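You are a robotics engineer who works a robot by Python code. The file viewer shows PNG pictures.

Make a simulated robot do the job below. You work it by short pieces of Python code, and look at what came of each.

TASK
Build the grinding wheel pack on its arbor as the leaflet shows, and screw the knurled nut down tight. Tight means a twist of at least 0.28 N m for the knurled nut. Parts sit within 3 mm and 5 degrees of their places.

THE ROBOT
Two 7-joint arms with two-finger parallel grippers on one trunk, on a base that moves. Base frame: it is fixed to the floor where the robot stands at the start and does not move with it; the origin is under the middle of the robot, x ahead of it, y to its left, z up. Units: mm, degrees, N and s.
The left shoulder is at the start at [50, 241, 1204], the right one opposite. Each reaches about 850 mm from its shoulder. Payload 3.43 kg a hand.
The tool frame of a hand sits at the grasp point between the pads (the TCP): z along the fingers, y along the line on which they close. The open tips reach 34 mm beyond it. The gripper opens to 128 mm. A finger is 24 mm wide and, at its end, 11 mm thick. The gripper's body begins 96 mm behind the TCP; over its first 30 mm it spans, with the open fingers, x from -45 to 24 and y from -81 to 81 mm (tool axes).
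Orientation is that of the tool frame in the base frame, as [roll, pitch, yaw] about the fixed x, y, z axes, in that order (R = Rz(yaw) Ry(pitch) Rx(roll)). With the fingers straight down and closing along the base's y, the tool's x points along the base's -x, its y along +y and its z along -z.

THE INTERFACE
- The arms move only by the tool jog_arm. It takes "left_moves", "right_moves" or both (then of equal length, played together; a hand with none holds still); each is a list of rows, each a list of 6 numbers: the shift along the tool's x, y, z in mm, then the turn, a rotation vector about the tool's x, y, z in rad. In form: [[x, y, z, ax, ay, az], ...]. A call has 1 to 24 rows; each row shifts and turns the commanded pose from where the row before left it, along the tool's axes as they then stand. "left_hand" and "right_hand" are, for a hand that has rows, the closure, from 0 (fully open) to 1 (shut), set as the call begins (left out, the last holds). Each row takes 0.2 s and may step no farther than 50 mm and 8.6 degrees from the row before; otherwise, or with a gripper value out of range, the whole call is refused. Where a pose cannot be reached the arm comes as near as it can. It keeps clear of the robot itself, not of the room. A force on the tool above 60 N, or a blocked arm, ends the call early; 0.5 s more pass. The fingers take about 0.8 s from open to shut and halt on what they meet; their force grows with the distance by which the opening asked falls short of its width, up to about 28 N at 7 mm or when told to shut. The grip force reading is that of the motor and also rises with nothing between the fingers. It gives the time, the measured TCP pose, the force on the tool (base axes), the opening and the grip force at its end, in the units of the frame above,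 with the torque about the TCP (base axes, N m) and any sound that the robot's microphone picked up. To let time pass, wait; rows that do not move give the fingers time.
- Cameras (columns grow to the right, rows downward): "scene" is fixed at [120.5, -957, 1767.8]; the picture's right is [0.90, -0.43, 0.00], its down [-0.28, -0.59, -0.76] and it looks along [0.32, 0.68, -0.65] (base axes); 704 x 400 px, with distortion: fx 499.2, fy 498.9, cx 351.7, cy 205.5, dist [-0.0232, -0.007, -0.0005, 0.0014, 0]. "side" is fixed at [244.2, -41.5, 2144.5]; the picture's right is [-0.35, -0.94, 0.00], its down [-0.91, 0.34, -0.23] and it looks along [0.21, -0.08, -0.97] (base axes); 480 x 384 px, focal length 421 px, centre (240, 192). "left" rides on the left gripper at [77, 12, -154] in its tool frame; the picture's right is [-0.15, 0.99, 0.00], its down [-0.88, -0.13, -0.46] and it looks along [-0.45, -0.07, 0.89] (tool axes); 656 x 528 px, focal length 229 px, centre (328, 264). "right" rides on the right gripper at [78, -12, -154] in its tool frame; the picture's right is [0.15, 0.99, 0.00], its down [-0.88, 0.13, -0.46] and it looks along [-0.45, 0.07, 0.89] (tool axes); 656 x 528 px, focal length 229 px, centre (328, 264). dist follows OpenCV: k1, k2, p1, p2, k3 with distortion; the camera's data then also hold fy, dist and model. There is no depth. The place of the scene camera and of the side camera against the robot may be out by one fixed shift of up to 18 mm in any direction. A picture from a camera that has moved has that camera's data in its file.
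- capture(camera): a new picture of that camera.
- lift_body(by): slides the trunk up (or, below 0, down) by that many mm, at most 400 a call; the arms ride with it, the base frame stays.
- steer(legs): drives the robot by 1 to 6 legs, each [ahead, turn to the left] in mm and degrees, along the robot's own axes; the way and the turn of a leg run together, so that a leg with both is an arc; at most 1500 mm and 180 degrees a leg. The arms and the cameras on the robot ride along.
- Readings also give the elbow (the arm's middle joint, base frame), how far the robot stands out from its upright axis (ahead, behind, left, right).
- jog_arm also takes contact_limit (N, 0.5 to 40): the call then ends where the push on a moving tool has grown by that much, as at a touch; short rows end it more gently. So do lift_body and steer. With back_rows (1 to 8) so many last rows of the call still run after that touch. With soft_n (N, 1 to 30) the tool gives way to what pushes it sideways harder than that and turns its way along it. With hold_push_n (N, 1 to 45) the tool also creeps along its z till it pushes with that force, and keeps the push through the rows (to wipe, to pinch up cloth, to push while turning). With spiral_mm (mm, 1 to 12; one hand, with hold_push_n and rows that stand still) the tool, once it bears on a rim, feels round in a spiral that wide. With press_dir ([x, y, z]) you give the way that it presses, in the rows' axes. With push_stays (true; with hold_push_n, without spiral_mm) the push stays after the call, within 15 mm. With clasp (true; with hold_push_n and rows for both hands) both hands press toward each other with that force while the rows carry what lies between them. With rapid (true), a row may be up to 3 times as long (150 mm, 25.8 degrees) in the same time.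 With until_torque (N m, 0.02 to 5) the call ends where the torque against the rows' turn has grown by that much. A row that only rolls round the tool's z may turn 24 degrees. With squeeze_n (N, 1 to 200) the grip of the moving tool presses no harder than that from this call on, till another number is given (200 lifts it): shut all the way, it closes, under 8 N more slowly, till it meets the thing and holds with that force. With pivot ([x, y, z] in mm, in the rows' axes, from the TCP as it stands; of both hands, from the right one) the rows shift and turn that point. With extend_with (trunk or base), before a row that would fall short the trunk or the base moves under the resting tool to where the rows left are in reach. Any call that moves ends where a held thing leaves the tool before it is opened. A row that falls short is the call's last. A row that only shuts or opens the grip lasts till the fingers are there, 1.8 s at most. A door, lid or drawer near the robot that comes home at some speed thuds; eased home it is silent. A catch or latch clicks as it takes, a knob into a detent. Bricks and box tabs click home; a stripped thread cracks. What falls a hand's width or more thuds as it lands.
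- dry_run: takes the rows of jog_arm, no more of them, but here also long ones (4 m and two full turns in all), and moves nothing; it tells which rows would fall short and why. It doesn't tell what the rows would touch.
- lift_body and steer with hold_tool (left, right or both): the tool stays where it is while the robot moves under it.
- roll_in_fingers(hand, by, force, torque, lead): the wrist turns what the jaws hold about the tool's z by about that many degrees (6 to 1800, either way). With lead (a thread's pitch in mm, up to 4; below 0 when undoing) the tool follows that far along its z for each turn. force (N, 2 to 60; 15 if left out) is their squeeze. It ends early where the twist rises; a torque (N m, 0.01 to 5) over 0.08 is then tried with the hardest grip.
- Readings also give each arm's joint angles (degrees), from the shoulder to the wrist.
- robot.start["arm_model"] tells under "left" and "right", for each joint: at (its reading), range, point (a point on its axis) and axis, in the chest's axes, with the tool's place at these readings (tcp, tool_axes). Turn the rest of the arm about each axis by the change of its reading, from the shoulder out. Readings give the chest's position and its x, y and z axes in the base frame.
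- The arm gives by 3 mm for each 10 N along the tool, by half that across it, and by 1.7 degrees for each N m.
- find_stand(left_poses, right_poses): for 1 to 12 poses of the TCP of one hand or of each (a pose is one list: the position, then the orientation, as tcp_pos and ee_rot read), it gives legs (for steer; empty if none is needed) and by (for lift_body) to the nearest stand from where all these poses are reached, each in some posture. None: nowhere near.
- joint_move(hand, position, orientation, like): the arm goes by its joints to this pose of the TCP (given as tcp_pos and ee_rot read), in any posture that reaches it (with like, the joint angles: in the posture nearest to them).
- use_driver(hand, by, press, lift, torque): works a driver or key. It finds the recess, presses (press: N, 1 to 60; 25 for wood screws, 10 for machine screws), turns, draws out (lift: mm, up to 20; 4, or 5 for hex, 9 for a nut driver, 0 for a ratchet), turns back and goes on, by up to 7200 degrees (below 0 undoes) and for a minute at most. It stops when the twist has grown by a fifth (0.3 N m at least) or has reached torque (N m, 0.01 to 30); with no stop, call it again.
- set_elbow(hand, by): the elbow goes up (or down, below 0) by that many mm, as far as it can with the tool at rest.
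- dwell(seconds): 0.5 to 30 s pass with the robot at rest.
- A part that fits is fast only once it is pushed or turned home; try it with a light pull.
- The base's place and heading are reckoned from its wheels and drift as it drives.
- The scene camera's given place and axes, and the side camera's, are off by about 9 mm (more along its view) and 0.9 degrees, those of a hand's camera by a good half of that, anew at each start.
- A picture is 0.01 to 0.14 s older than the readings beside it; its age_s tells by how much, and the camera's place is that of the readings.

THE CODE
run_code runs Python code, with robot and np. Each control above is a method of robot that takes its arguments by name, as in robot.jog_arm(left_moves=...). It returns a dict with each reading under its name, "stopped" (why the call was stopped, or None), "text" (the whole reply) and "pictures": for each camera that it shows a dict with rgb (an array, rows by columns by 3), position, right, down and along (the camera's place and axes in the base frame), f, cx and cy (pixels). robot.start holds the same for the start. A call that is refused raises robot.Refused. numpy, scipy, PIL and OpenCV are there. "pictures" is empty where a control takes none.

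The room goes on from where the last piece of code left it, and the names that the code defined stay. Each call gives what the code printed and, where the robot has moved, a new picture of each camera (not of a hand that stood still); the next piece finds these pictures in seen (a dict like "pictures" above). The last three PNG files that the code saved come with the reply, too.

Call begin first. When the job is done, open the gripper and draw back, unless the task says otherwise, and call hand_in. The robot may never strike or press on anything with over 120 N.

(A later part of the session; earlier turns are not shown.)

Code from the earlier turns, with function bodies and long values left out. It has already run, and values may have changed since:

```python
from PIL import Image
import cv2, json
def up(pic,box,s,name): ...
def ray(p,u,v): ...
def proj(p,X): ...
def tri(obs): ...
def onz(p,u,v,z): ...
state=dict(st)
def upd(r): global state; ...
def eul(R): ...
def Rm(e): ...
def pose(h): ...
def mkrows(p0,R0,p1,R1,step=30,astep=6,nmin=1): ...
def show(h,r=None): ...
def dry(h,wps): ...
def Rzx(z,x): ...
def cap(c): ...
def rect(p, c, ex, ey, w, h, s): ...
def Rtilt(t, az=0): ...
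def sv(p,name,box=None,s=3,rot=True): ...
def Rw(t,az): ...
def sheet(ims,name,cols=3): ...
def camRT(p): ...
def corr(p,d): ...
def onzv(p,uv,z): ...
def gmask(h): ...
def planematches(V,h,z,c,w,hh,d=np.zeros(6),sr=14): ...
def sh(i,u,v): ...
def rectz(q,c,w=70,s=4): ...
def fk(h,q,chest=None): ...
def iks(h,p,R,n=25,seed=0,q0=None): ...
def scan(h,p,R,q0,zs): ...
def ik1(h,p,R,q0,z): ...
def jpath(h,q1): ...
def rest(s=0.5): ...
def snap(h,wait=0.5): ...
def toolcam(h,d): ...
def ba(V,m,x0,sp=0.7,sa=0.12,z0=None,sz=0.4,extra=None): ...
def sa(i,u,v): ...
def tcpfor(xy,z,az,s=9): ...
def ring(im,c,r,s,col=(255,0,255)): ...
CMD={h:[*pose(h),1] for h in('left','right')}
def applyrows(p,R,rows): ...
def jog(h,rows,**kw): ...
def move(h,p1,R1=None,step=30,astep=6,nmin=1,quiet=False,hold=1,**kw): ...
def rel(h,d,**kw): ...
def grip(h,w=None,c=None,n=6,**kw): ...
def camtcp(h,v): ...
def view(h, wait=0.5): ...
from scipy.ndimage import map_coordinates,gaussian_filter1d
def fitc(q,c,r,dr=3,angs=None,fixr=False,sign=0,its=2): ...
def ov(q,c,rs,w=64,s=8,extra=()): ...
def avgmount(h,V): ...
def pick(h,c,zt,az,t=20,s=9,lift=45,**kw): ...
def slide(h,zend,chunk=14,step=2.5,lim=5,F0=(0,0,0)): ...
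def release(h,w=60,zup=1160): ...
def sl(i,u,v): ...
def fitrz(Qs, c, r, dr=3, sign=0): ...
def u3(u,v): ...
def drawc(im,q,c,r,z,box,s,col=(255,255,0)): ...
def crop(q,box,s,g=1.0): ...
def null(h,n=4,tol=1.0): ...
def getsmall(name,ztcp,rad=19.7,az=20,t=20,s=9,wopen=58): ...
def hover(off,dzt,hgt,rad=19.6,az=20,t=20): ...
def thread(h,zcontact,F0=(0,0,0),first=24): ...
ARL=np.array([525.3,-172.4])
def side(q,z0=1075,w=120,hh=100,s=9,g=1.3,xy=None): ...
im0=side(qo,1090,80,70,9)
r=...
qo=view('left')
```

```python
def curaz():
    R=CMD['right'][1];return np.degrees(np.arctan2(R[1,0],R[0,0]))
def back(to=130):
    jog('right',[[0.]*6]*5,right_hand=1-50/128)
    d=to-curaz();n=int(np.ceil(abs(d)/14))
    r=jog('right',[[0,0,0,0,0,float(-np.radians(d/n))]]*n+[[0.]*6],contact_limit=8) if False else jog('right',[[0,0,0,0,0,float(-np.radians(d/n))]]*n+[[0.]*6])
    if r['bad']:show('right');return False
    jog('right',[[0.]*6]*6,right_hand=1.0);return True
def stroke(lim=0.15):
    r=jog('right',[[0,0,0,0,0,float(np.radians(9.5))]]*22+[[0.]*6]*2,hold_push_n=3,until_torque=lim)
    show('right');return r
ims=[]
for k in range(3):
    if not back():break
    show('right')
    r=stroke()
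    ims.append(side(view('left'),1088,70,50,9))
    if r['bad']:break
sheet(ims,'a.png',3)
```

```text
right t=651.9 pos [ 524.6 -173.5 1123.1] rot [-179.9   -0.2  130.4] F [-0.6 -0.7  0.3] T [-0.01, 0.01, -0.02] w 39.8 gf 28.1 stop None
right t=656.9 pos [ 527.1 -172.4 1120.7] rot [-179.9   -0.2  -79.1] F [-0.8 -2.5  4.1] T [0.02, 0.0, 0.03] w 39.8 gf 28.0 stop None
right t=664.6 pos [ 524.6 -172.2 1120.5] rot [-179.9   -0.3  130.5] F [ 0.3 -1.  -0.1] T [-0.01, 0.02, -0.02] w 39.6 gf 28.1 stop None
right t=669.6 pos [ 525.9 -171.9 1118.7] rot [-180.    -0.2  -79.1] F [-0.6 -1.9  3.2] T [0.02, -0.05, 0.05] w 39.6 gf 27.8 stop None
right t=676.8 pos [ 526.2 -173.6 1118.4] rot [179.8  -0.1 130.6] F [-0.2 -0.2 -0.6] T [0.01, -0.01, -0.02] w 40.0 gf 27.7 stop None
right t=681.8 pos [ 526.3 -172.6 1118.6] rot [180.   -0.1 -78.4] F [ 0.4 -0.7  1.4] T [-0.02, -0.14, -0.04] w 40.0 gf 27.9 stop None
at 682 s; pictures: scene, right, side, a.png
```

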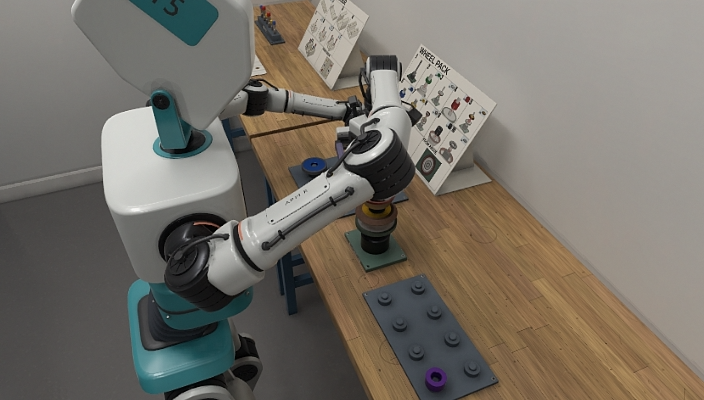

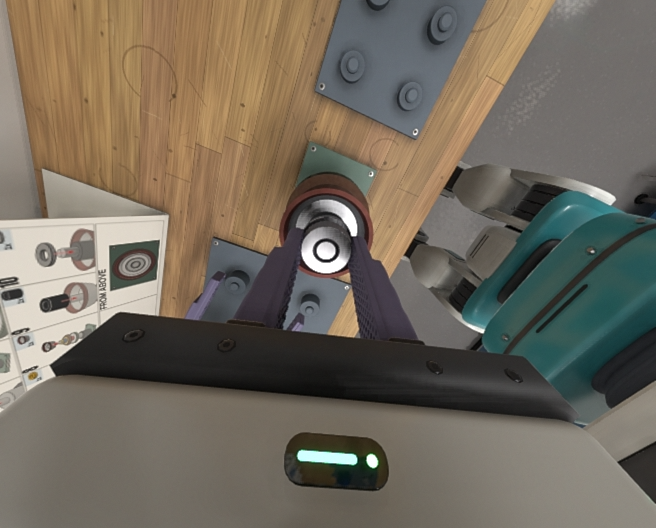

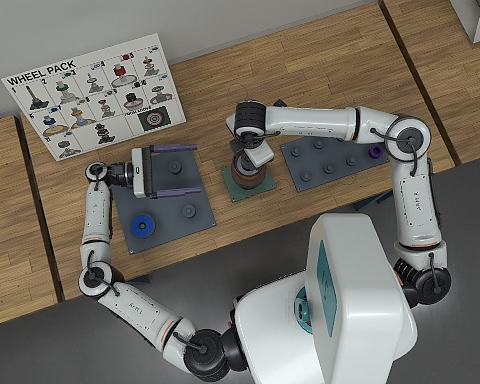

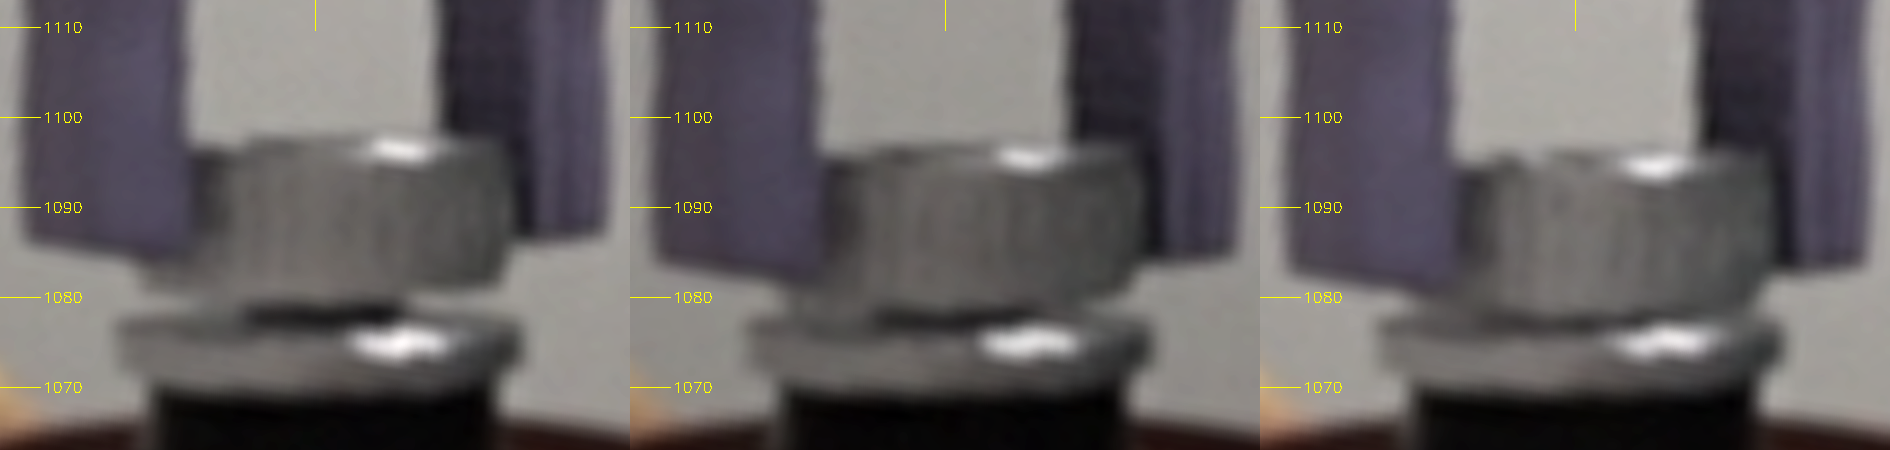

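```python
def back(to=130,up=0.9):
    jog('right',[[0.]*6]*5,right_hand=1-50/128)
    d=to-curaz();n=int(np.ceil(abs(d)/14))
    r=jog('right',[[0,0,-up/n,0,0,float(-np.radians(d/n))]]*n+[[0.]*6])
    if r['bad']:show('right');return False
    jog('right',[[0.]*6]*6,right_hand=1.0);return True
ims=[]
for k in range(3):
    if not back(up=1.5 if k==0 else 0.9):break
    show('right')
    r=stroke()
    ims.append(side(view('left'),1088,70,50,9))
    if r['bad']:break
show('right')
sheet(ims,'a.png',3)
```

```text
right t=689.8 pos [ 526.3 -172.4 1117.4] rot [179.9  -0.2 129.9] F [-0.4  0.6  0.5] T [0.11, -0.15, 0.01] w 39.4 gf 28.3 stop None
right t=694.8 pos [ 525.7 -172.5 1114.9] rot [-179.9    0.   -79.5] F [ 3.  -1.5  4.2] T [0.04, 0.07, 0.02] w 39.2 gf 27.4 stop None
right t=701.9 pos [ 524.3 -171.1 1116.2] rot [-179.9   -0.2  130.3] F [-0.5  0.6  0.3] T [-0.01, -0.06, 0.01] w 39.2 gf 28.0 stop None
right t=706.9 pos [ 524.9 -173.  1114.6] rot [180.   -0.2 -78.7] F [ 3.  -2.6  1.8] T [-0.01, 0.13, 0.03] w 39.2 gf 27.4 stop None
right t=714.3 pos [ 524.2 -171.4 1115.3] rot [-180.    -0.2  130.1] F [0.4 0.  0. ] T [-0.04, -0.05, 0.07] w 39.2 gf 28.2 stop None
right t=718.1 pos [ 526.8 -172.6 1115.3] rot [-179.9   -0.1  -11.9] F [-0.6 -1.8  1.5] T [0.06, -0.07, 0.0] w 39.2 gf 28.3 stop stopped in row 16 (right hand): the torque grew by the amount asked; the commanded pose is now the measured one
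right t=718.6 pos [ 526.8 -172.6 1115.3] rot [180.   -0.2 -11.6] F [0.  0.6 0.1] T [-0.02, -0.1, -0.11] w 39.2 gf 28.1 stop None
at 719 s; pictures: scene, right, side, a.png
```

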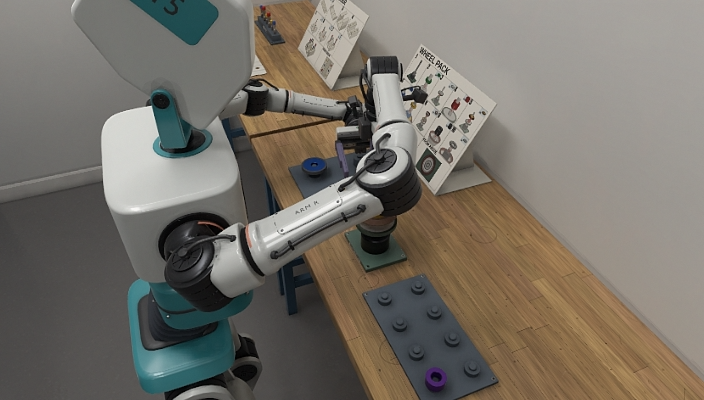

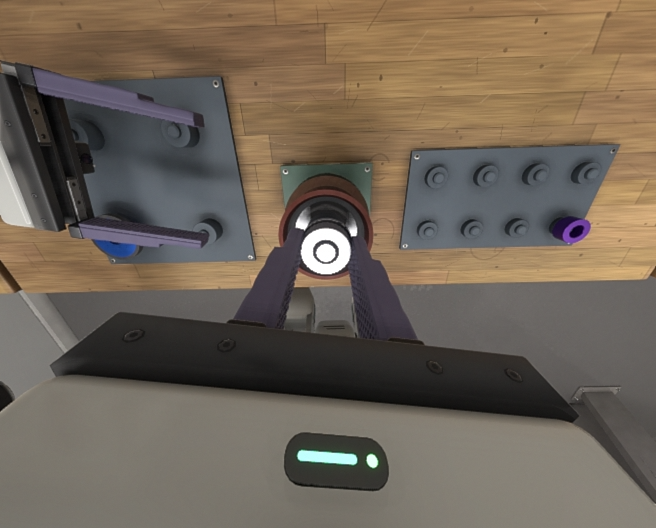

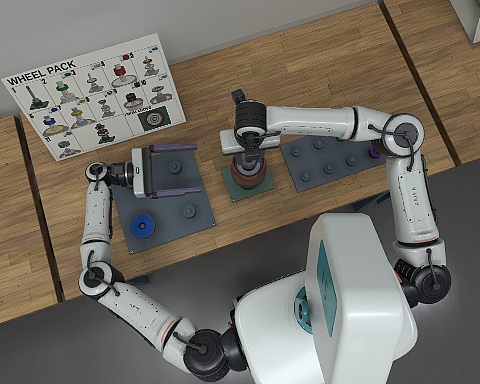

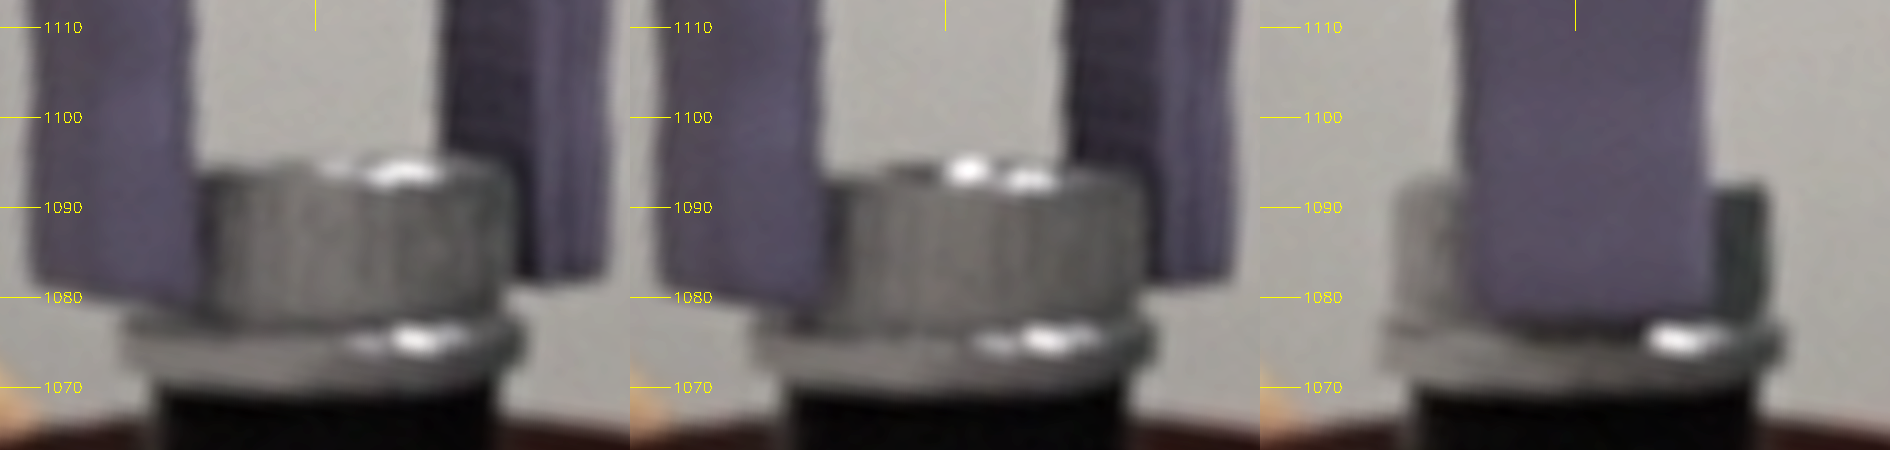

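```python
back(to=70,up=1.2)
def tz(n=4):
    a=[]
    for i in range(n):rest(0.5);a.append(state['right_wrist_torque'][2])
    return float(np.mean(a))
T0=tz(5);print('zero',T0);show('right')
ang=0;log=[]
for i in range(40):
    r=jog('right',[[0,0,0,0,0,float(np.radians(0.75))]]*2+[[0.]*6]*2);ang+=1.5
    T=tz(3);log.append((ang,T));print(ang,round(T,3),state['right_ee_rot'][2],state['right_ft_force'],state['right_grip_width'])
    if r['bad'] or T-T0>0.41:break
print(r['text'][-400:])
```

```text
zero 0.054000000000000006
right t=726.0 pos [ 526.3 -172.4 1115.8] rot [-179.9   -0.1   70.6] F [-1.9 -1.1  0.4] T [0.07, 0.26, 0.02] w 40.2 gf 28.0 stop None
1.5 0.093 68.9 [-2.6, -2.2, 0.3] 40.2
3.0 0.08 67.4 [-2.3, 1.5, 0.4] 40.2
4.5 0.067 65.8 [-4.1, 1.2, -0.3] 40.2
6.0 0.037 64.3 [-3.5, 1.0, 0.1] 40.2
7.5 0.07 63.0 [-3.5, 1.3, -0.1] 40.2
9.0 0.067 61.6 [-3.6, -0.7, -0.8] 40.2
10.5 0.113 59.9 [-2.9, -0.8, 0.1] 40.2
12.0 0.077 58.4 [-3.7, 0.9, 0.6] 40.2
13.5 0.07 56.9 [-2.2, 1.1, -0.7] 40.2
15.0 0.103 55.3 [-2.4, 1.6, -0.2] 40.2
16.5 0.087 53.9 [-4.0, 1.2, 0.9] 40.2
18.0 0.087 52.4 [-4.9, -0.9, -0.1] 40.2
19.5 0.09 51.1 [-3.5, -1.0, -0.7] 40.2
21.0 0.073 49.7 [-4.4, -1.6, -0.5] 40.2
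22.5 0.093 47.8 [-5.0, -0.5, -0.4] 40.2
24.0 0.107 46.4 [-4.5, -0.1, -0.3] 40.2
25.5 0.1 44.9 [-4.0, 1.7, -0.3] 40.2
27.0 0.09 43.3 [-3.8, 1.2, -0.2] 40.2
28.5 0.08 41.9 [-3.9, 0.2, 1.1] 40.2
30.0 0.09 40.6 [-3.8, -0.5, -0.4] 40.2
31.5 0.1 39.0 [-3.5, 1.8, 0.5] 40.2
33.0 0.09 37.7 [-3.6, 0.7, -0.2] 40.2
34.5 0.073 36.2 [-4.9, 1.8, -0.3] 40.2
36.0 0.08 34.6 [-4.1, 1.4, 0.2] 40.2
37.5 0.09 33.1 [-5.5, -0.6, -0.8] 40.2
39.0 0.087 31.3 [-3.4, 1.8, -0.7] 40.2
40.5 0.083 30.1 [-3.0, 1.2, 0.9] 40.2
42.0 0.08 28.7 [-4.8, 0.2, 0.1] 40.2
43.5 0.073 27.0 [-3.7, 1.5, -0.6] 40.2
45.0 0.07 25.4 [-3.7, -0.8, 0.2] 40.2
46.5 0.11 23.9 [-3.9, 2.2, 0.6] 40.2
48.0 0.097 22.5 [-4.1, -0.6, 0.5] 40.2
49.5 0.09 20.8 [-3.4, 1.5, -0.4] 40.2
51.0 0.09 19.5 [-2.9, 1.6, -0.5] 40.2
52.5 0.093 18.0 [-3.7, 2.0, 0.3] 40.2
54.0 0.103 16.5 [-3.4, 1.1, -0.6] 40.2
55.5 0.107 15.0 [-2.5, 1.2, 0.3] 40.2
57.0 0.093 13.7 [-2.8, 2.0, 0.1] 40.2
58.5 0.077 11.9 [-4.0, 1.3, -0.6] 40.2
60.0 0.093 10.5 [-4.4, 0.9, 0.0] 40.2
.0, 8.6, -89.5, 78.1, -72.1, 97.2, 58.3]
right_elbow: [403.4, -441.0, 1311.6]
right joints allow a turn about the tool's z of: [140.0, -230.0]
trunk travel left (down, up): [-379.0, 22.0]
robot x, y, heading: [69.2, -161.4, -1.7]
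stands out: [610.0, 280.0, 497.0, 325.0]
chest position: [68.0, -165.1, 1208.6]
chest axes: [[0.9996, -0.0269, 0.0005], [0.0269, 0.9996, -0.0001], [-0.0005, 0.0001, 1.0]]
at 822 s; pictures: scene, right, side
```

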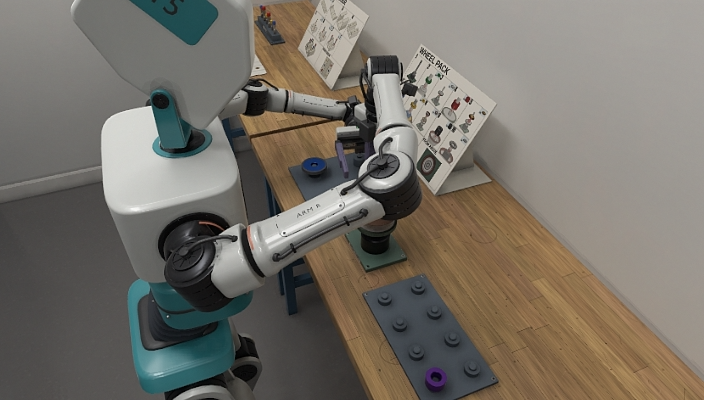

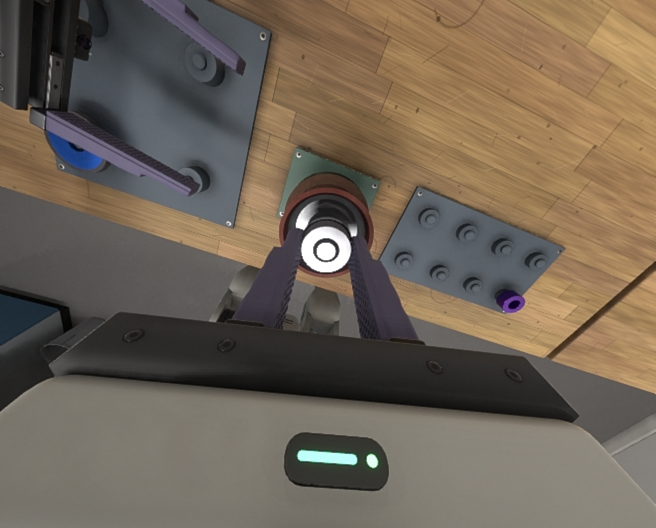

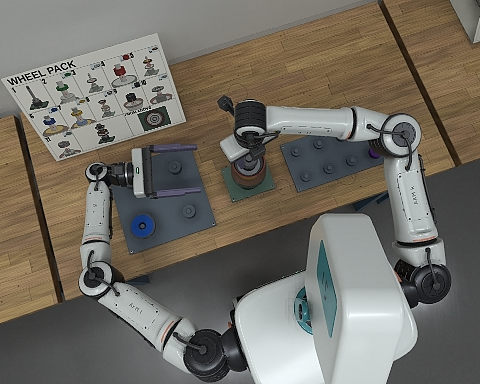

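```python
def avgview(h,n=10):
    q=view(h);a=[q['rgb'].astype(float)]
    for i in range(n-1):a.append(robot.capture(camera=h)['pictures'][h]['rgb'].astype(float))
    print('frame diff',np.abs(a[1]-a[0]).mean())
    q['rgb']=np.mean(a,0);return q
A=avgview('left')
r=jog('right',[[0,0,0,0,0,float(np.radians(2))]]*20+[[0.]*6]*2,until_torque=0.25);show('right');print(tz(3))
B=avgview('left')
box=[285,105,395,300]
a=crop(A,box,5,1.5);b=crop(B,box,5,1.5)
d=dict(A);d['rgb']=np.clip(128+(B['rgb']-A['rgb'])*8,0,255)
sheet([a,b,crop(d,box,5)],'a.png',3)
```

```text
frame diff 2.436835004003449
right t=823.4 pos [ 526.6 -172.1 1115.7] rot [179.9  -0.3   9.6] F [-0.5  1.1 -0.8] T [-0.08, 0.05, -0.14] w 40.2 gf 28.2 stop stopped in row 2 (right hand): the torque grew by the amount asked; the commanded pose is now the measured one
-0.04666666666666667
frame diff 7.259685267307218
at 825 s; pictures: scene, side, a.png
```

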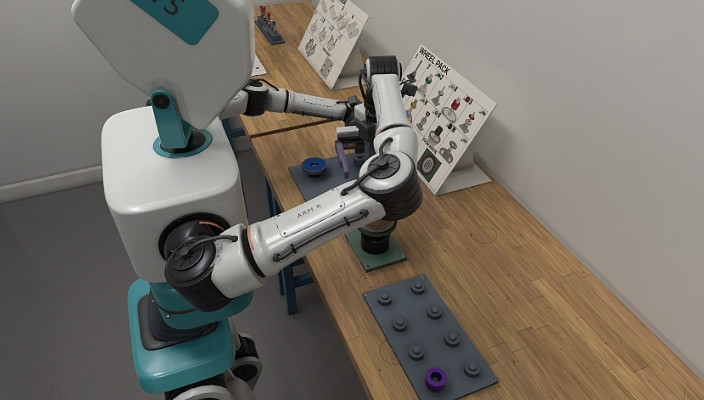

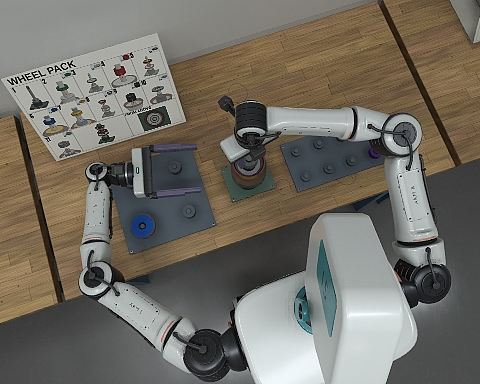

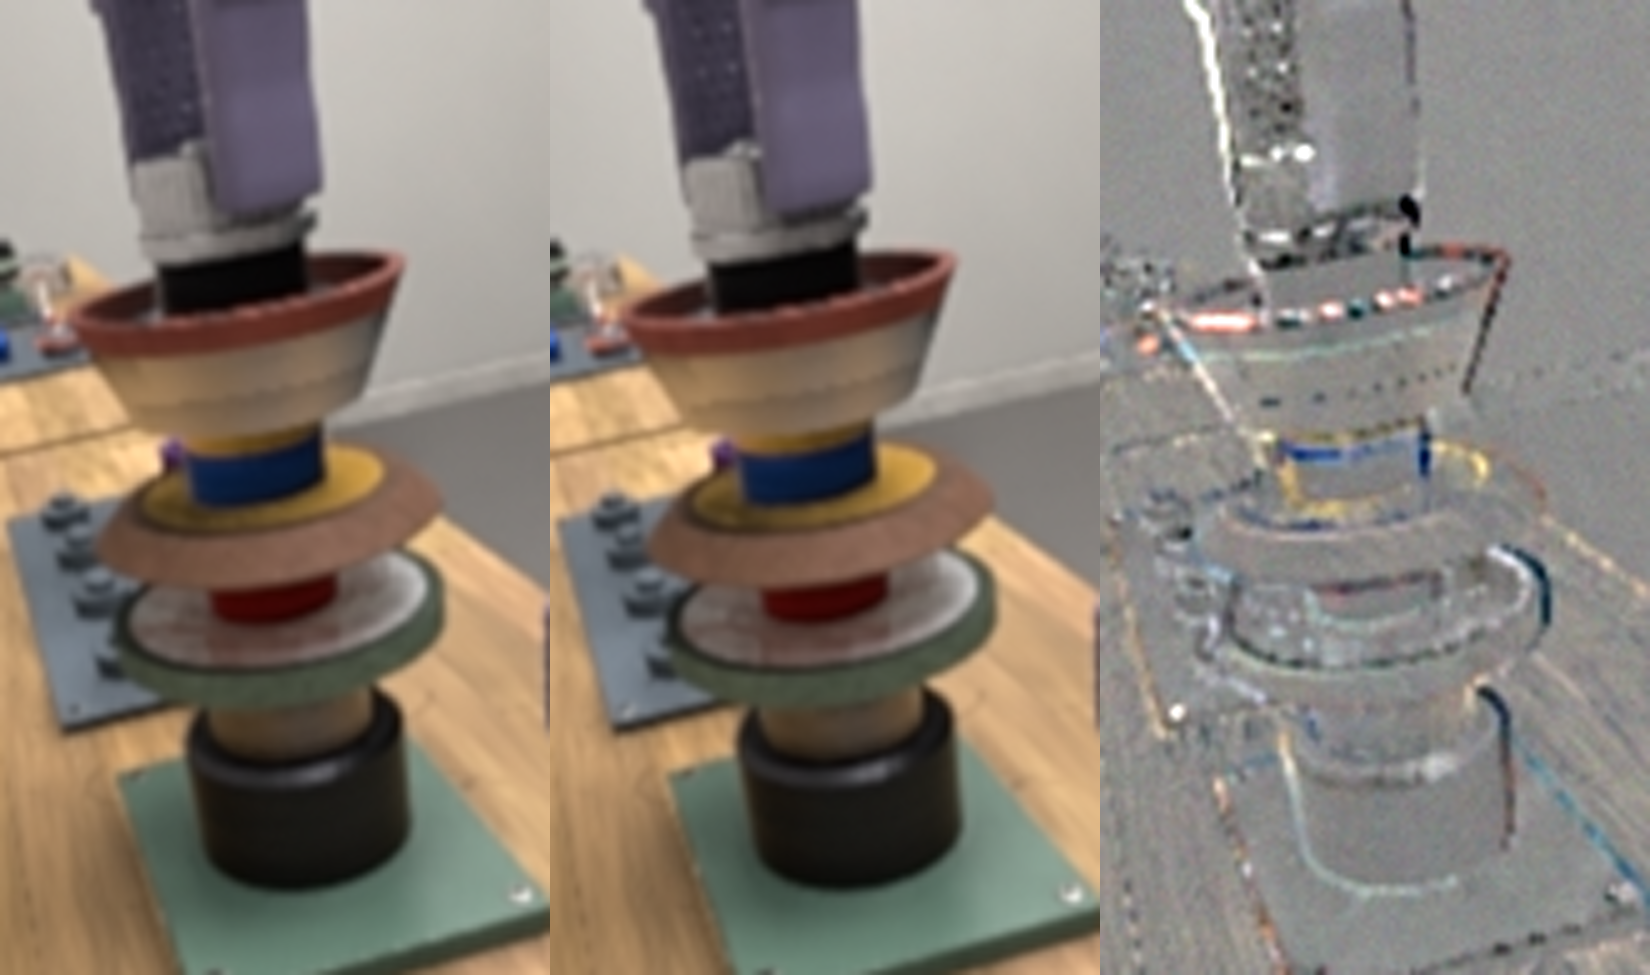

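```python
def unwrap(q,r0,z0,r1,z1,n=8,xy=ARL,a0=15,a1=135):
    a=np.radians(np.arange(a0,a1,0.25));t=np.linspace(0,1,n)[:,None]
    rr=r0+(r1-r0)*t;zz=z0+(z1-z0)*t+0*a
    P=np.stack([xy[0]+rr*np.cos(a),xy[1]+rr*np.sin(a),zz],-1);uv=proj(q,P.reshape(-1,3))
    g=map_coordinates(q['rgb'].astype(float).mean(2),[uv[:,1],uv[:,0]],order=3).reshape(n,-1)
    return g-gaussian_filter1d(g,20,axis=1)
def lag(a,b,m=160):
    cs=[]
    for s in range(-m,m+1):
        x=a[:,max(0,-s):a.shape[1]-max(0,s)];y=b[:,max(0,s):b.shape[1]-max(0,-s)]
        cs.append((x*y).sum()/np.sqrt((x*x).sum()*(y*y).sum()))
    cs=np.array(cs);return (cs.argmax()-m)*0.25,round(cs.max(),2),'at0',round(cs[m],2)
A=avgview('left',16);y0=state['right_ee_rot'][2]
for i in range(14):
    r=jog('right',[[0,0,0,0,0,float(np.radians(0.75))]]*2)
    print(state['right_ee_rot'][2],state['right_wrist_torque'][2],end=' | ')
    if r['bad']:break
print(tz(3),'turned',state['right_ee_rot'][2]-y0)
B=avgview('left',16)
ims=[]
for nm,a in {'white':(50,968,50,974),'dish':(48.5,1001,43,1008),'cup':(43,1058,44.3,1062)}.items():
    ua,ub=unwrap(A,*a),unwrap(B,*a);print(nm,lag(ua,ub))
    ims+=[cv2.resize(np.clip(128+u*25,0,255).astype(np.uint8),(1440,80))[...,None].repeat(3,2) for u in(ua,ub)]
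sheet(ims,'b.png',1)
a=crop(A,box,5,1.5);b=crop(B,box,5,1.5)
d=dict(A);d['rgb']=np.clip(128+(B['rgb']-A['rgb'])*8,0,255)
sheet([a,b,crop(d,box,5)],'a.png',3)
```

```text
frame diff 6.429262133530426
9.2 0.28 | 7.5 0.31 | 6.4 0.35 | 4.9 0.41 | 3.1 0.37 | 1.8 0.33 | 0.5 0.42 | -1.2 0.44 | -2.7 0.37 | -3.9 0.33 | -5.5 0.43 | -7.2 0.33 | -8.9 0.37 | -10.7 0.17 | 0.09333333333333334 turned -20.9
frame diff 7.885502317381128
white (np.float64(-4.75), np.float64(0.84), 'at0', np.float64(-0.21))
dish (np.float64(-6.25), np.float64(0.84), 'at0', np.float64(-0.33))
cup (np.float64(0.0), np.float64(0.8), 'at0', np.float64(0.8))
at 836 s; pictures: scene, right, side, b.png, a.png
```

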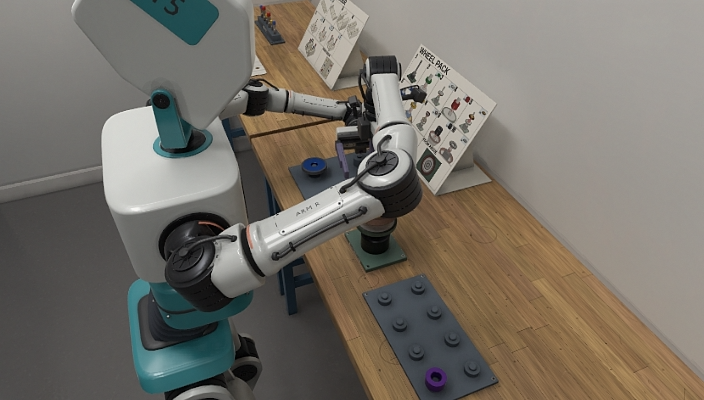

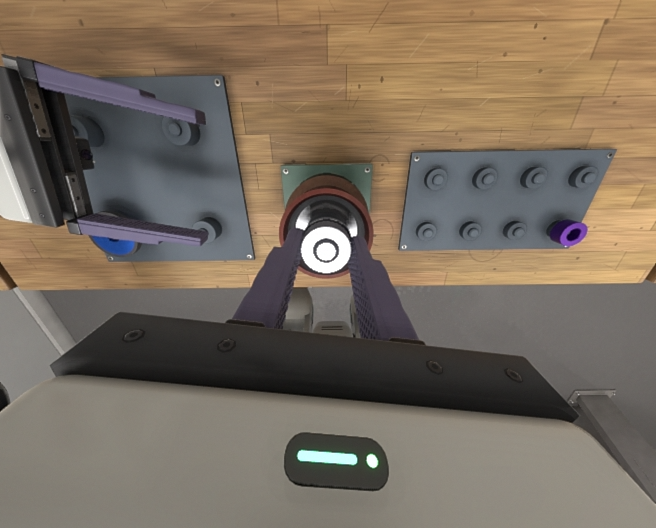

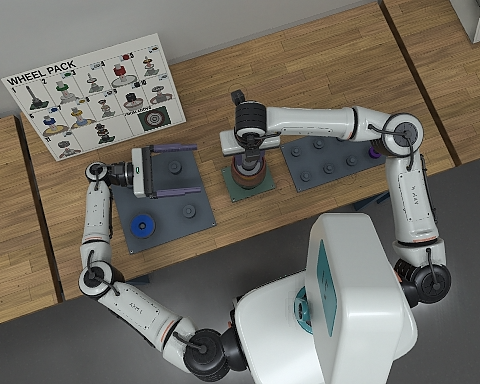

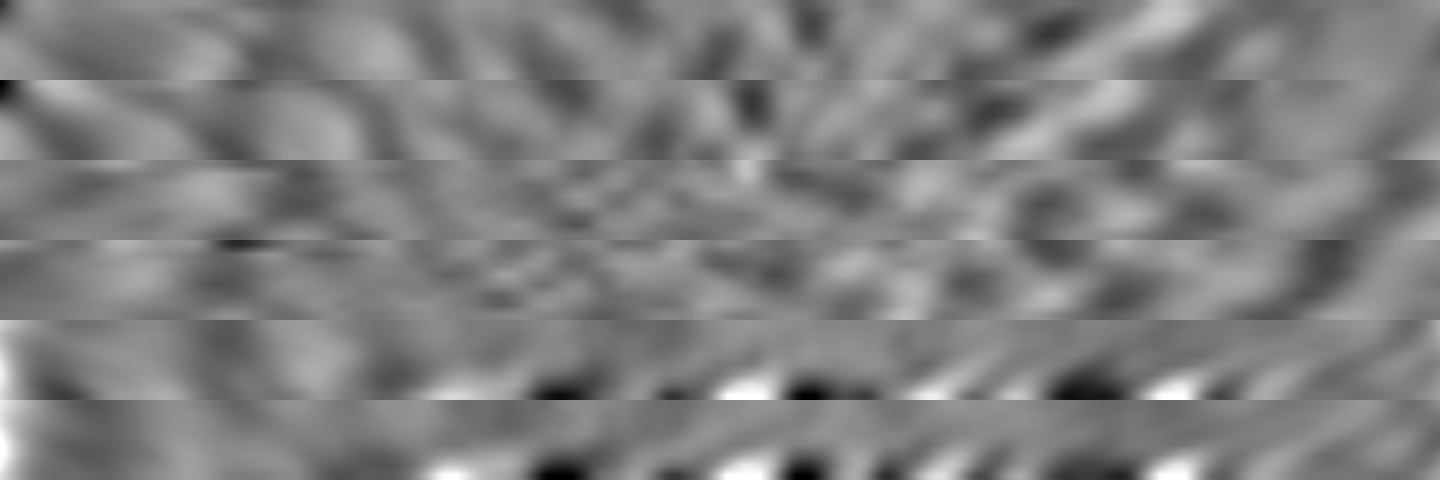

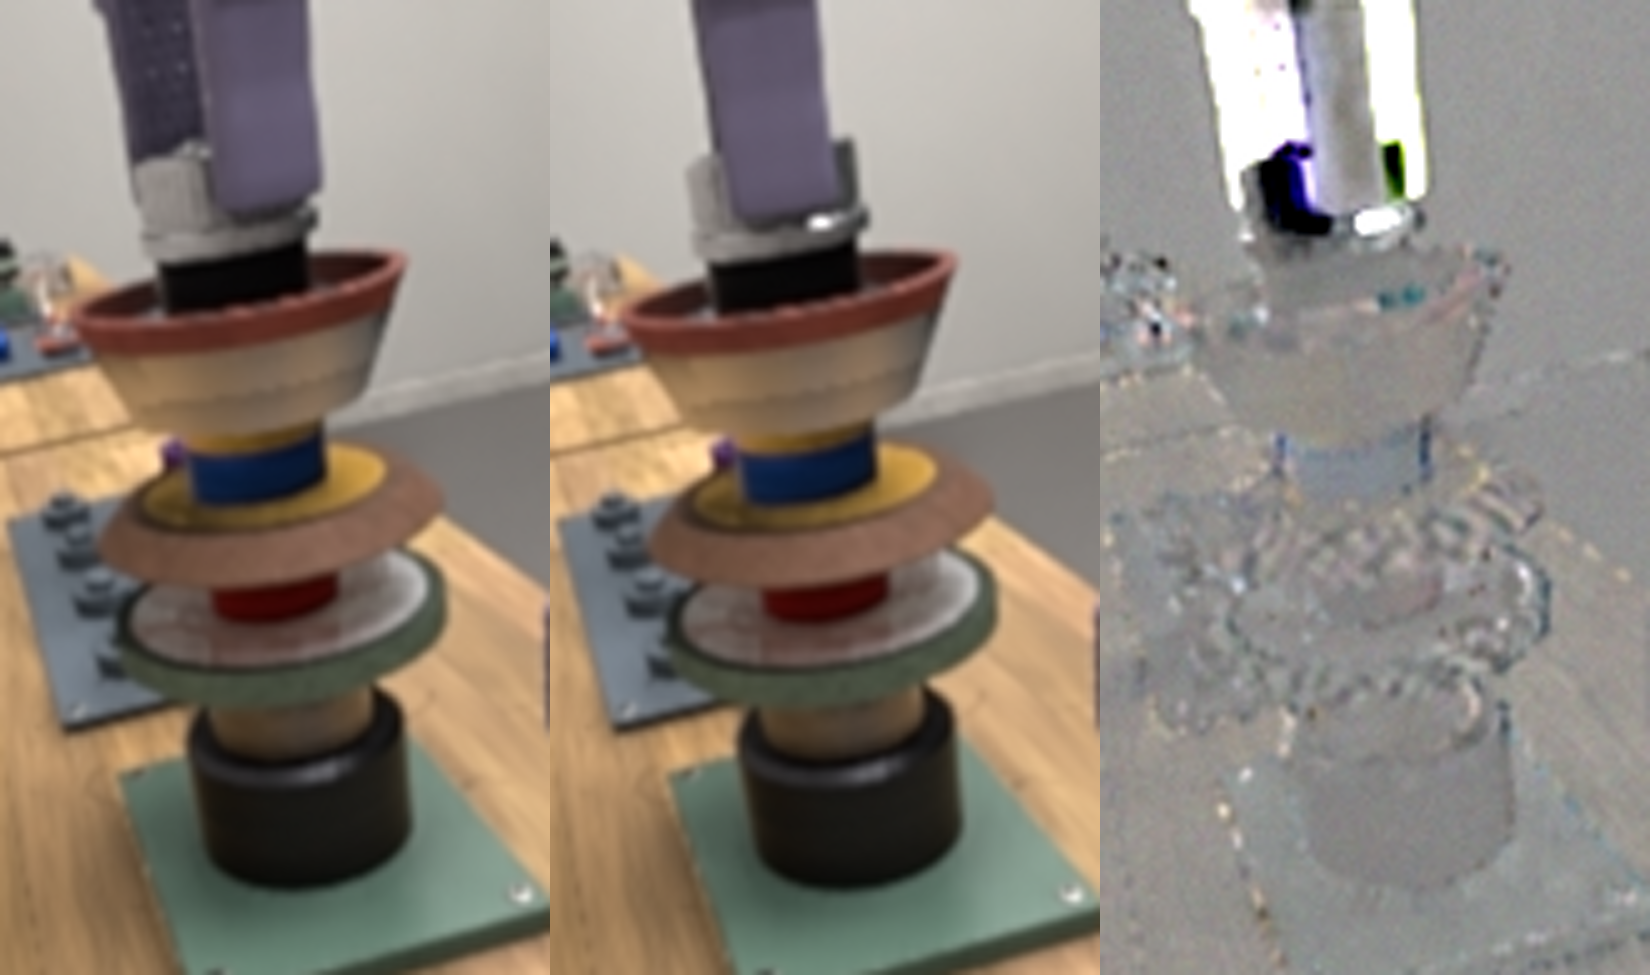

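```python
print([k for k in state.keys()])
Ra=avgview('right',16)
fr=[Ra];Ls=[avgview('left',12)]
for k in range(3):
    r=jog('right',[[0,0,0,0,0,float(np.radians(0.75))]]*2);t1=state['right_wrist_torque'][2]
    r=jog('right',[[0,0,0,0,0,float(np.radians(0.75))]]*2);t2=state['right_wrist_torque'][2]
    ts=[]
    for i in range(4):rest(0.5);ts.append(state['right_wrist_torque'][2])
    print(t1,t2,ts)
    fr.append(avgview('right',16));Ls.append(avgview('left',12))
    for nm,a in {'white':(50,968,50,974),'dish':(48.5,1001,43,1008),'cup':(43,1057,43.8,1060)}.items():print('  ',nm,lag(unwrap(Ls[0],*a),unwrap(Ls[-1],*a)))
bx=[285,190,367,285]
sheet([np.clip(255*(crop(f,bx,6)/255.)**0.7,0,255).astype(np.uint8) for f in fr],'a.png',4)
```

```text
['stopped', 'text', 'clock', 'left_tcp_pos', 'left_ee_rot', 'left_ft_force', 'left_wrist_torque', 'left_grip_width', 'left_finger_force', 'left_joint angles', 'left_elbow', 'right_tcp_pos', 'right_ee_rot', 'right_ft_force', 'right_wrist_torque', 'right_grip_width', 'right_finger_force', 'right_joint angles', 'right_elbow', 'trunk travel left (down, up)', 'robot x, y, heading', 'stands out', 'chest position', 'chest axes', 'pictures', 'arm_model', "left joints allow a turn about the tool's z of", 'left hand out of reach, approached as far as the arm can', 'right hand out of reach, approached as far as the arm can', "right joints allow a turn about the tool's z of", 'taken', 'left_mean force', 'right_mean force', 'stopped in row 19 (right hand)', 'stopped in row 18 (right hand)', 'stopped in row 9 (right hand)', 'stopped in row 11 (left hand)', 'stopped in row 4 (left hand)', 'stopped in row 9 (left hand)', 'stopped in row 10 (right hand)', 'stopped in row 7 (left hand)', 'stopped in row 10 (left hand)', 'stopped in row 12 (right hand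)', 'stopped in row 4 (right hand)', 'stopped in row 16 (right hand)', 'stopped in row 2 (right hand)']
frame diff 22.093697069783197
frame diff 9.46841990792067
0.41 0.38 [0.16, 0.09, 0.08, 0.06]
frame diff 3.597839099839862
frame diff 6.076915303954176
   white (np.float64(-1.0), np.float64(0.93), 'at0', np.float64(0.78))
   dish (np.float64(-1.5), np.float64(0.91), 'at0', np.float64(0.73))
   cup (np.float64(-0.75), np.float64(0.8), 'at0', np.float64(0.77))
0.34 0.33 [0.23, 0.13, 0.1, 0.09]
frame diff 7.493611804015767
frame diff 1.3235508669007146
   white (np.float64(-1.75), np.float64(0.92), 'at0', np.float64(0.55))
   dish (np.float64(-2.5), np.float64(0.88), 'at0', np.float64(0.4))
   cup (np.float64(-1.0), np.float64(0.63), 'at0', np.float64(0.56))
0.38 0.34 [0.2, 0.11, 0.05, 0.07]
frame diff 5.473913102057157
frame diff 7.790029679416112
   white (np.float64(-2.75), np.float64(0.89), 'at0', np.float64(0.27))
   dish (np.float64(-3.5), np.float64(0.85), 'at0', np.float64(0.04))
   cup (np.float64(-0.25), np.float64(0.42), 'at0', np.float64(0.41))
at 850 s; pictures: scene, right, side, a.png
```

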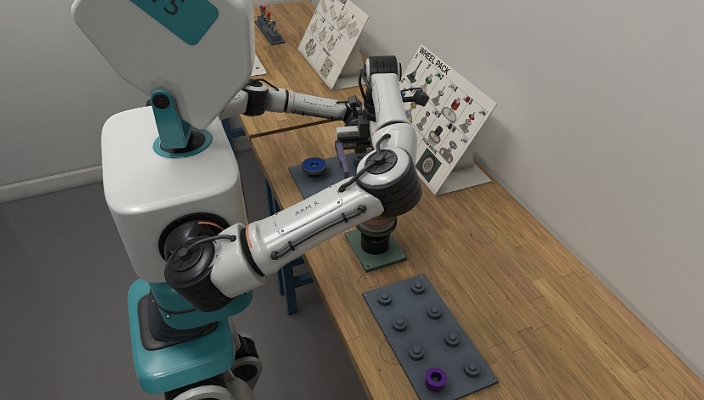

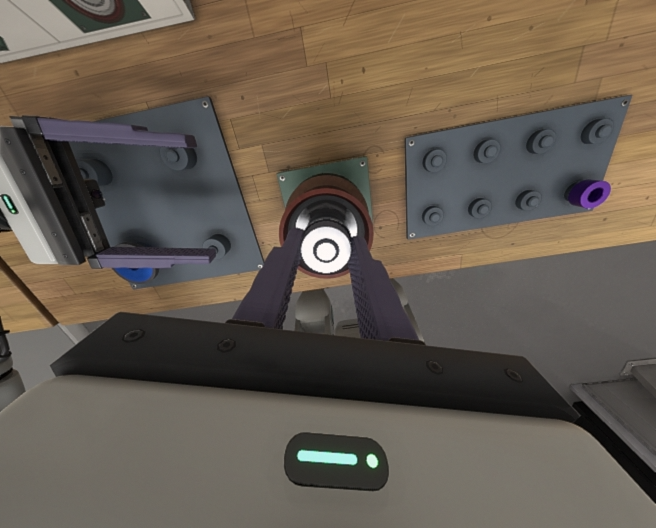

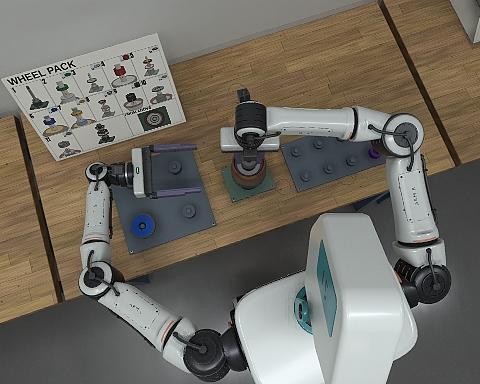

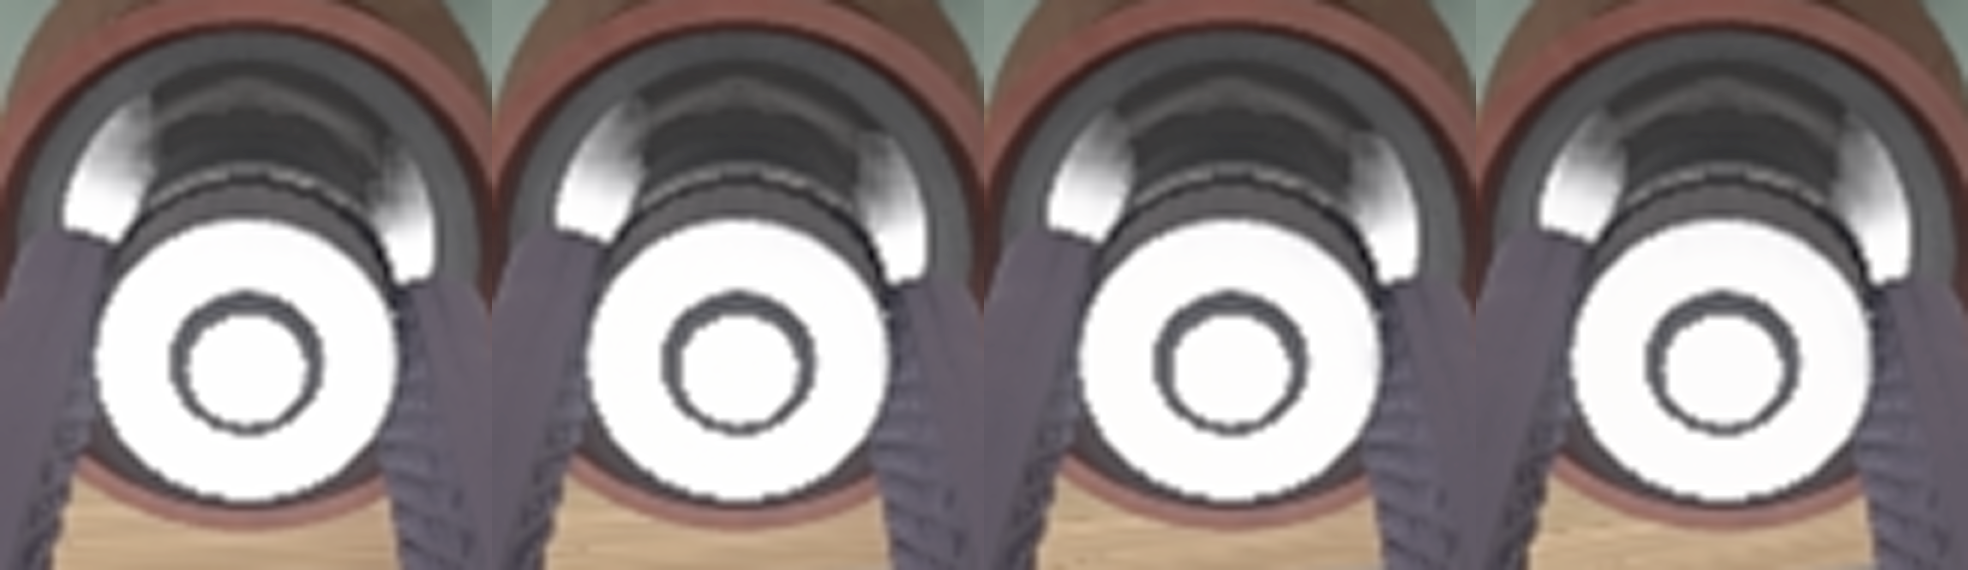

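```python
def series(n,dt=0.5):
    a=[]
    for i in range(n):rest(dt);a.append(state['right_wrist_torque'][2])
    return a
a=series(20);print('now',a,np.mean(a[:10]),np.mean(a[10:]))
r=jog('right',[[0,0,0,0,0,float(np.radians(-0.75))]]*2);print('back',state['right_wrist_torque'][2]);a=series(16);print(a,np.mean(a[4:]))
r=jog('right',[[0,0,0,0,0,float(np.radians(0.75))]]*2);print('fwd',state['right_wrist_torque'][2]);a=series(16);print(a,np.mean(a[4:]))
r=jog('right',[[0,0,0,0,0,float(np.radians(0.75))]]*2);print('fwd',state['right_wrist_torque'][2]);a=series(16);print(a,np.mean(a[4:]))
print(r['text'])
```

```text
now [0.1, 0.08, 0.04, 0.09, 0.05, 0.1, 0.1, 0.11, 0.12, 0.07, 0.09, 0.09, 0.06, 0.06, 0.08, 0.09, 0.04, 0.09, 0.04, 0.08] 0.08600000000000001 0.072
back -0.15
[-0.09, -0.04, -0.02, -0.02, -0.03, -0.04, 0.06, 0.02, 0.01, 0.05, 0.05, 0.06, 0.03, 0.07, 0.08, 0.04] 0.03333333333333333
fwd 0.35
[0.15, 0.11, 0.07, 0.11, 0.09, 0.06, 0.09, 0.11, 0.08, 0.12, 0.14, 0.05, 0.1, 0.07, 0.04, 0.07] 0.085
fwd 0.36
[0.15, 0.08, 0.09, 0.06, 0.06, 0.09, 0.08, 0.06, 0.03, 0.09, 0.1, 0.11, 0.07, 0.08, 0.11, 0.08] 0.08
clock: 878.7
left_tcp_pos: [580.7, -10.3, 1015.8]
left_ee_rot: [-178.2, -85.1, -106.6]
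left_ft_force: [0.7, 0.4, 0.2]
left_wrist_torque: [0.0, 0.01, -0.01]
left_grip_width: 111.6
left_finger_force: 0.1
left_joint angles: [69.2, 42.6, -85.2, 53.9, -12.1, 90.0, -106.7]
left_elbow: [357.6, 263.4, 1120.7]
right_tcp_pos: [526.5, -172.2, 1115.6]
right_ee_rot: [179.9, -0.4, -20.7]
right_ft_force: [-0.2, 0.5, 0.4]
right_wrist_torque: [-0.06, -0.04, 0.36]
right_grip_width: 40.1
right_finger_force: 28.0
right_joint angles: [111.0, 8.8, -91.9, 78.8, -70.3, 95.2, 89.7]
right_elbow: [400.4, -442.6, 1316.9]
right joints allow a turn about the tool's z of: [110.0, -260.0]
trunk travel left (down, up): [-379.0, 22.0]
robot x, y, heading: [69.2, -161.5, -1.7]
stands out: [610.0, 280.0, 497.0, 327.0]
chest position: [68.5, -165.3, 1208.6]
chest axes: [[0.9996, -0.0269, 0.0], [0.0269, 0.9996, 0.0], [0.0, 0.0, 1.0]]
at 887 s; pictures: scene, side
```

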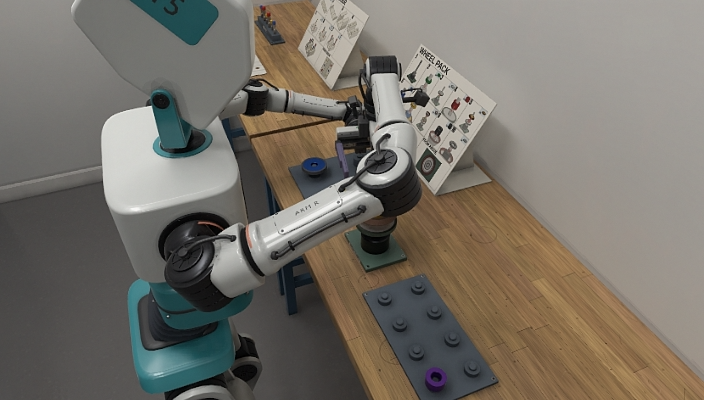

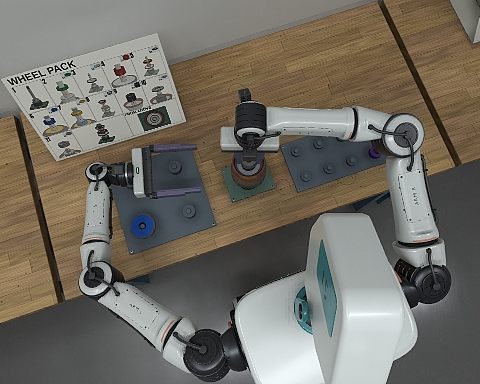

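```python
grip('left',w=128)
Rq=Rw(85,-105);d=np.array([np.cos(np.radians(-105)),np.sin(np.radians(-105))])
def lp(s,z):return [*(ARL+d*s),z]
r=dry('left',[(lp(-130,1012),Rq),(lp(-10,1012),Rq)])
if 'every row' in r['text']:
    move('left',lp(-130,1012),Rq,step=8)
    r=move('left',lp(-75,1012),Rq,step=5,contact_limit=5)
    q=view('left');print(q['position'],state['left_joint angles'])
```

```text
left t=888.6 pos [ 580.7  -10.3 1015.9] rot [-178.2  -85.1 -106.6] F [-0.5 -0.6  0.4] T [0.01, 0.0, -0.02] w 128.0 gf 0.0 stop None
every row is in reach
left t=890.2 pos [ 560.6  -47.3 1012.5] rot [-178.2  -85.1 -106.4] F [0.3 0.6 1.3] T [0.03, 0.01, -0.03] w 128.0 gf 0.1 stop None
left t=892.8 pos [ 545.1 -101.7 1011.9] rot [-178.2  -85.1 -106.4] F [-0.3  0.1  0.5] T [0.02, -0.01, 0.01] w 128.0 gf 0.1 stop None
[ 574.8   46.8 1105.5] [66.3, 43.0, -84.0, 73.0, -14.1, 71.7, -104.0]
at 893 s; pictures: scene, left, side
```

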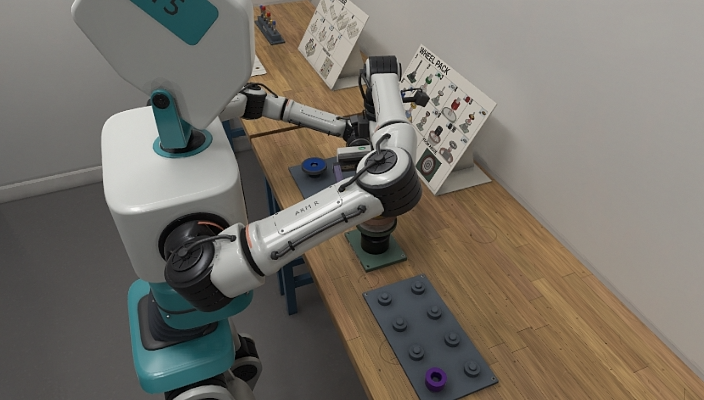

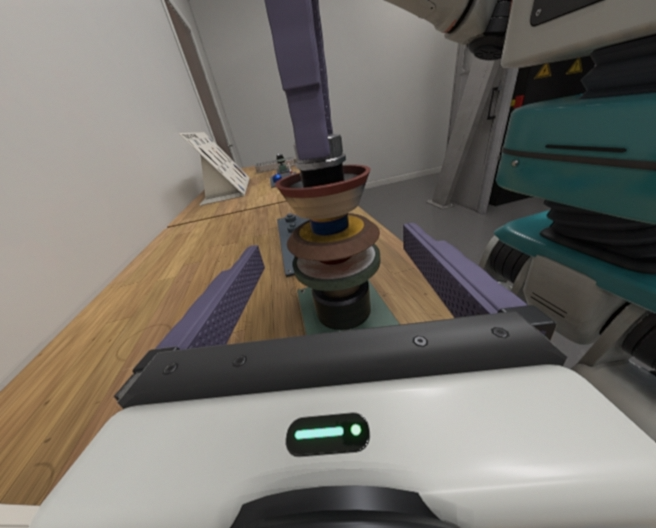

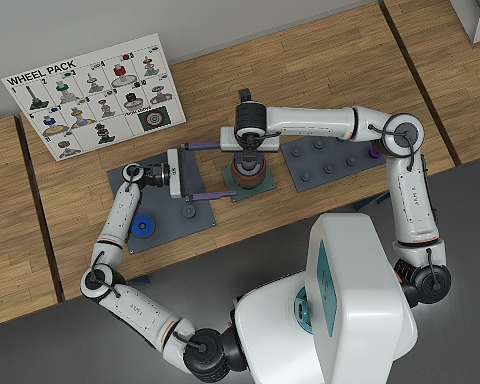

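```python
r=move('left',lp(0,1012),Rq,step=5,contact_limit=5)
jog('right',[[0.]*6]*5,right_hand=1-50/128)
dd=85-curaz();n=int(np.ceil(abs(dd)/14));r=jog('right',[[0,0,-1.0/n,0,0,float(-np.radians(dd/n))]]*n+[[0.]*6]);show('right')
A=avgview('left',16);rest(10);B=avgview('left',16)
sheet([side(A,1080,100,60,9),side(B,1080,100,60,9)],'a.png',2)
parts={'nut':(20.3,1080,20.3,1090),'washer':(23,1072.5,23,1075.5),'cup':(43,1057,43.8,1060),'dish':(48.5,1001,43,1008)}
def lags(A,B,m=60):
    return {nm:lag(unwrap(A,*a,a0=35,a1=120),unwrap(B,*a,a0=35,a1=120),m)[:2] for nm,a in parts.items()}
def pl(d):print({k:(float(v[0]),float(v[1])) for k,v in d.items()})
pl(lags(A,B))
sheet([cv2.resize(np.clip(128+unwrap(q,*a,a0=35,a1=120)*25,0,255).astype(np.uint8),(1360,60))[...,None].repeat(3,2) for a in parts.values() for q in(A,B)],'b.png',1)
```

```text
left t=896.7 pos [ 526.8 -172.9 1011.4] rot [-178.6  -85.1 -106.7] F [ 0.2 -0.1  0. ] T [0.02, 0.0, 0.02] w 128.0 gf 0.1 stop None
right t=900.5 pos [ 526.6 -173.4 1117.1] rot [179.7  -0.1  84.3] F [-0.8  0.   0.2] T [-0.01, 0.0, 0.04] w 49.9 gf 0.0 stop None
frame diff 4.20387660907859
frame diff 7.059929516198571
{'nut': (0.0, 0.99), 'washer': (0.0, 0.94), 'cup': (0.0, 0.92), 'dish': (0.0, 0.98)}
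at 911 s; pictures: scene, right, left, side, a.png, b.png
```

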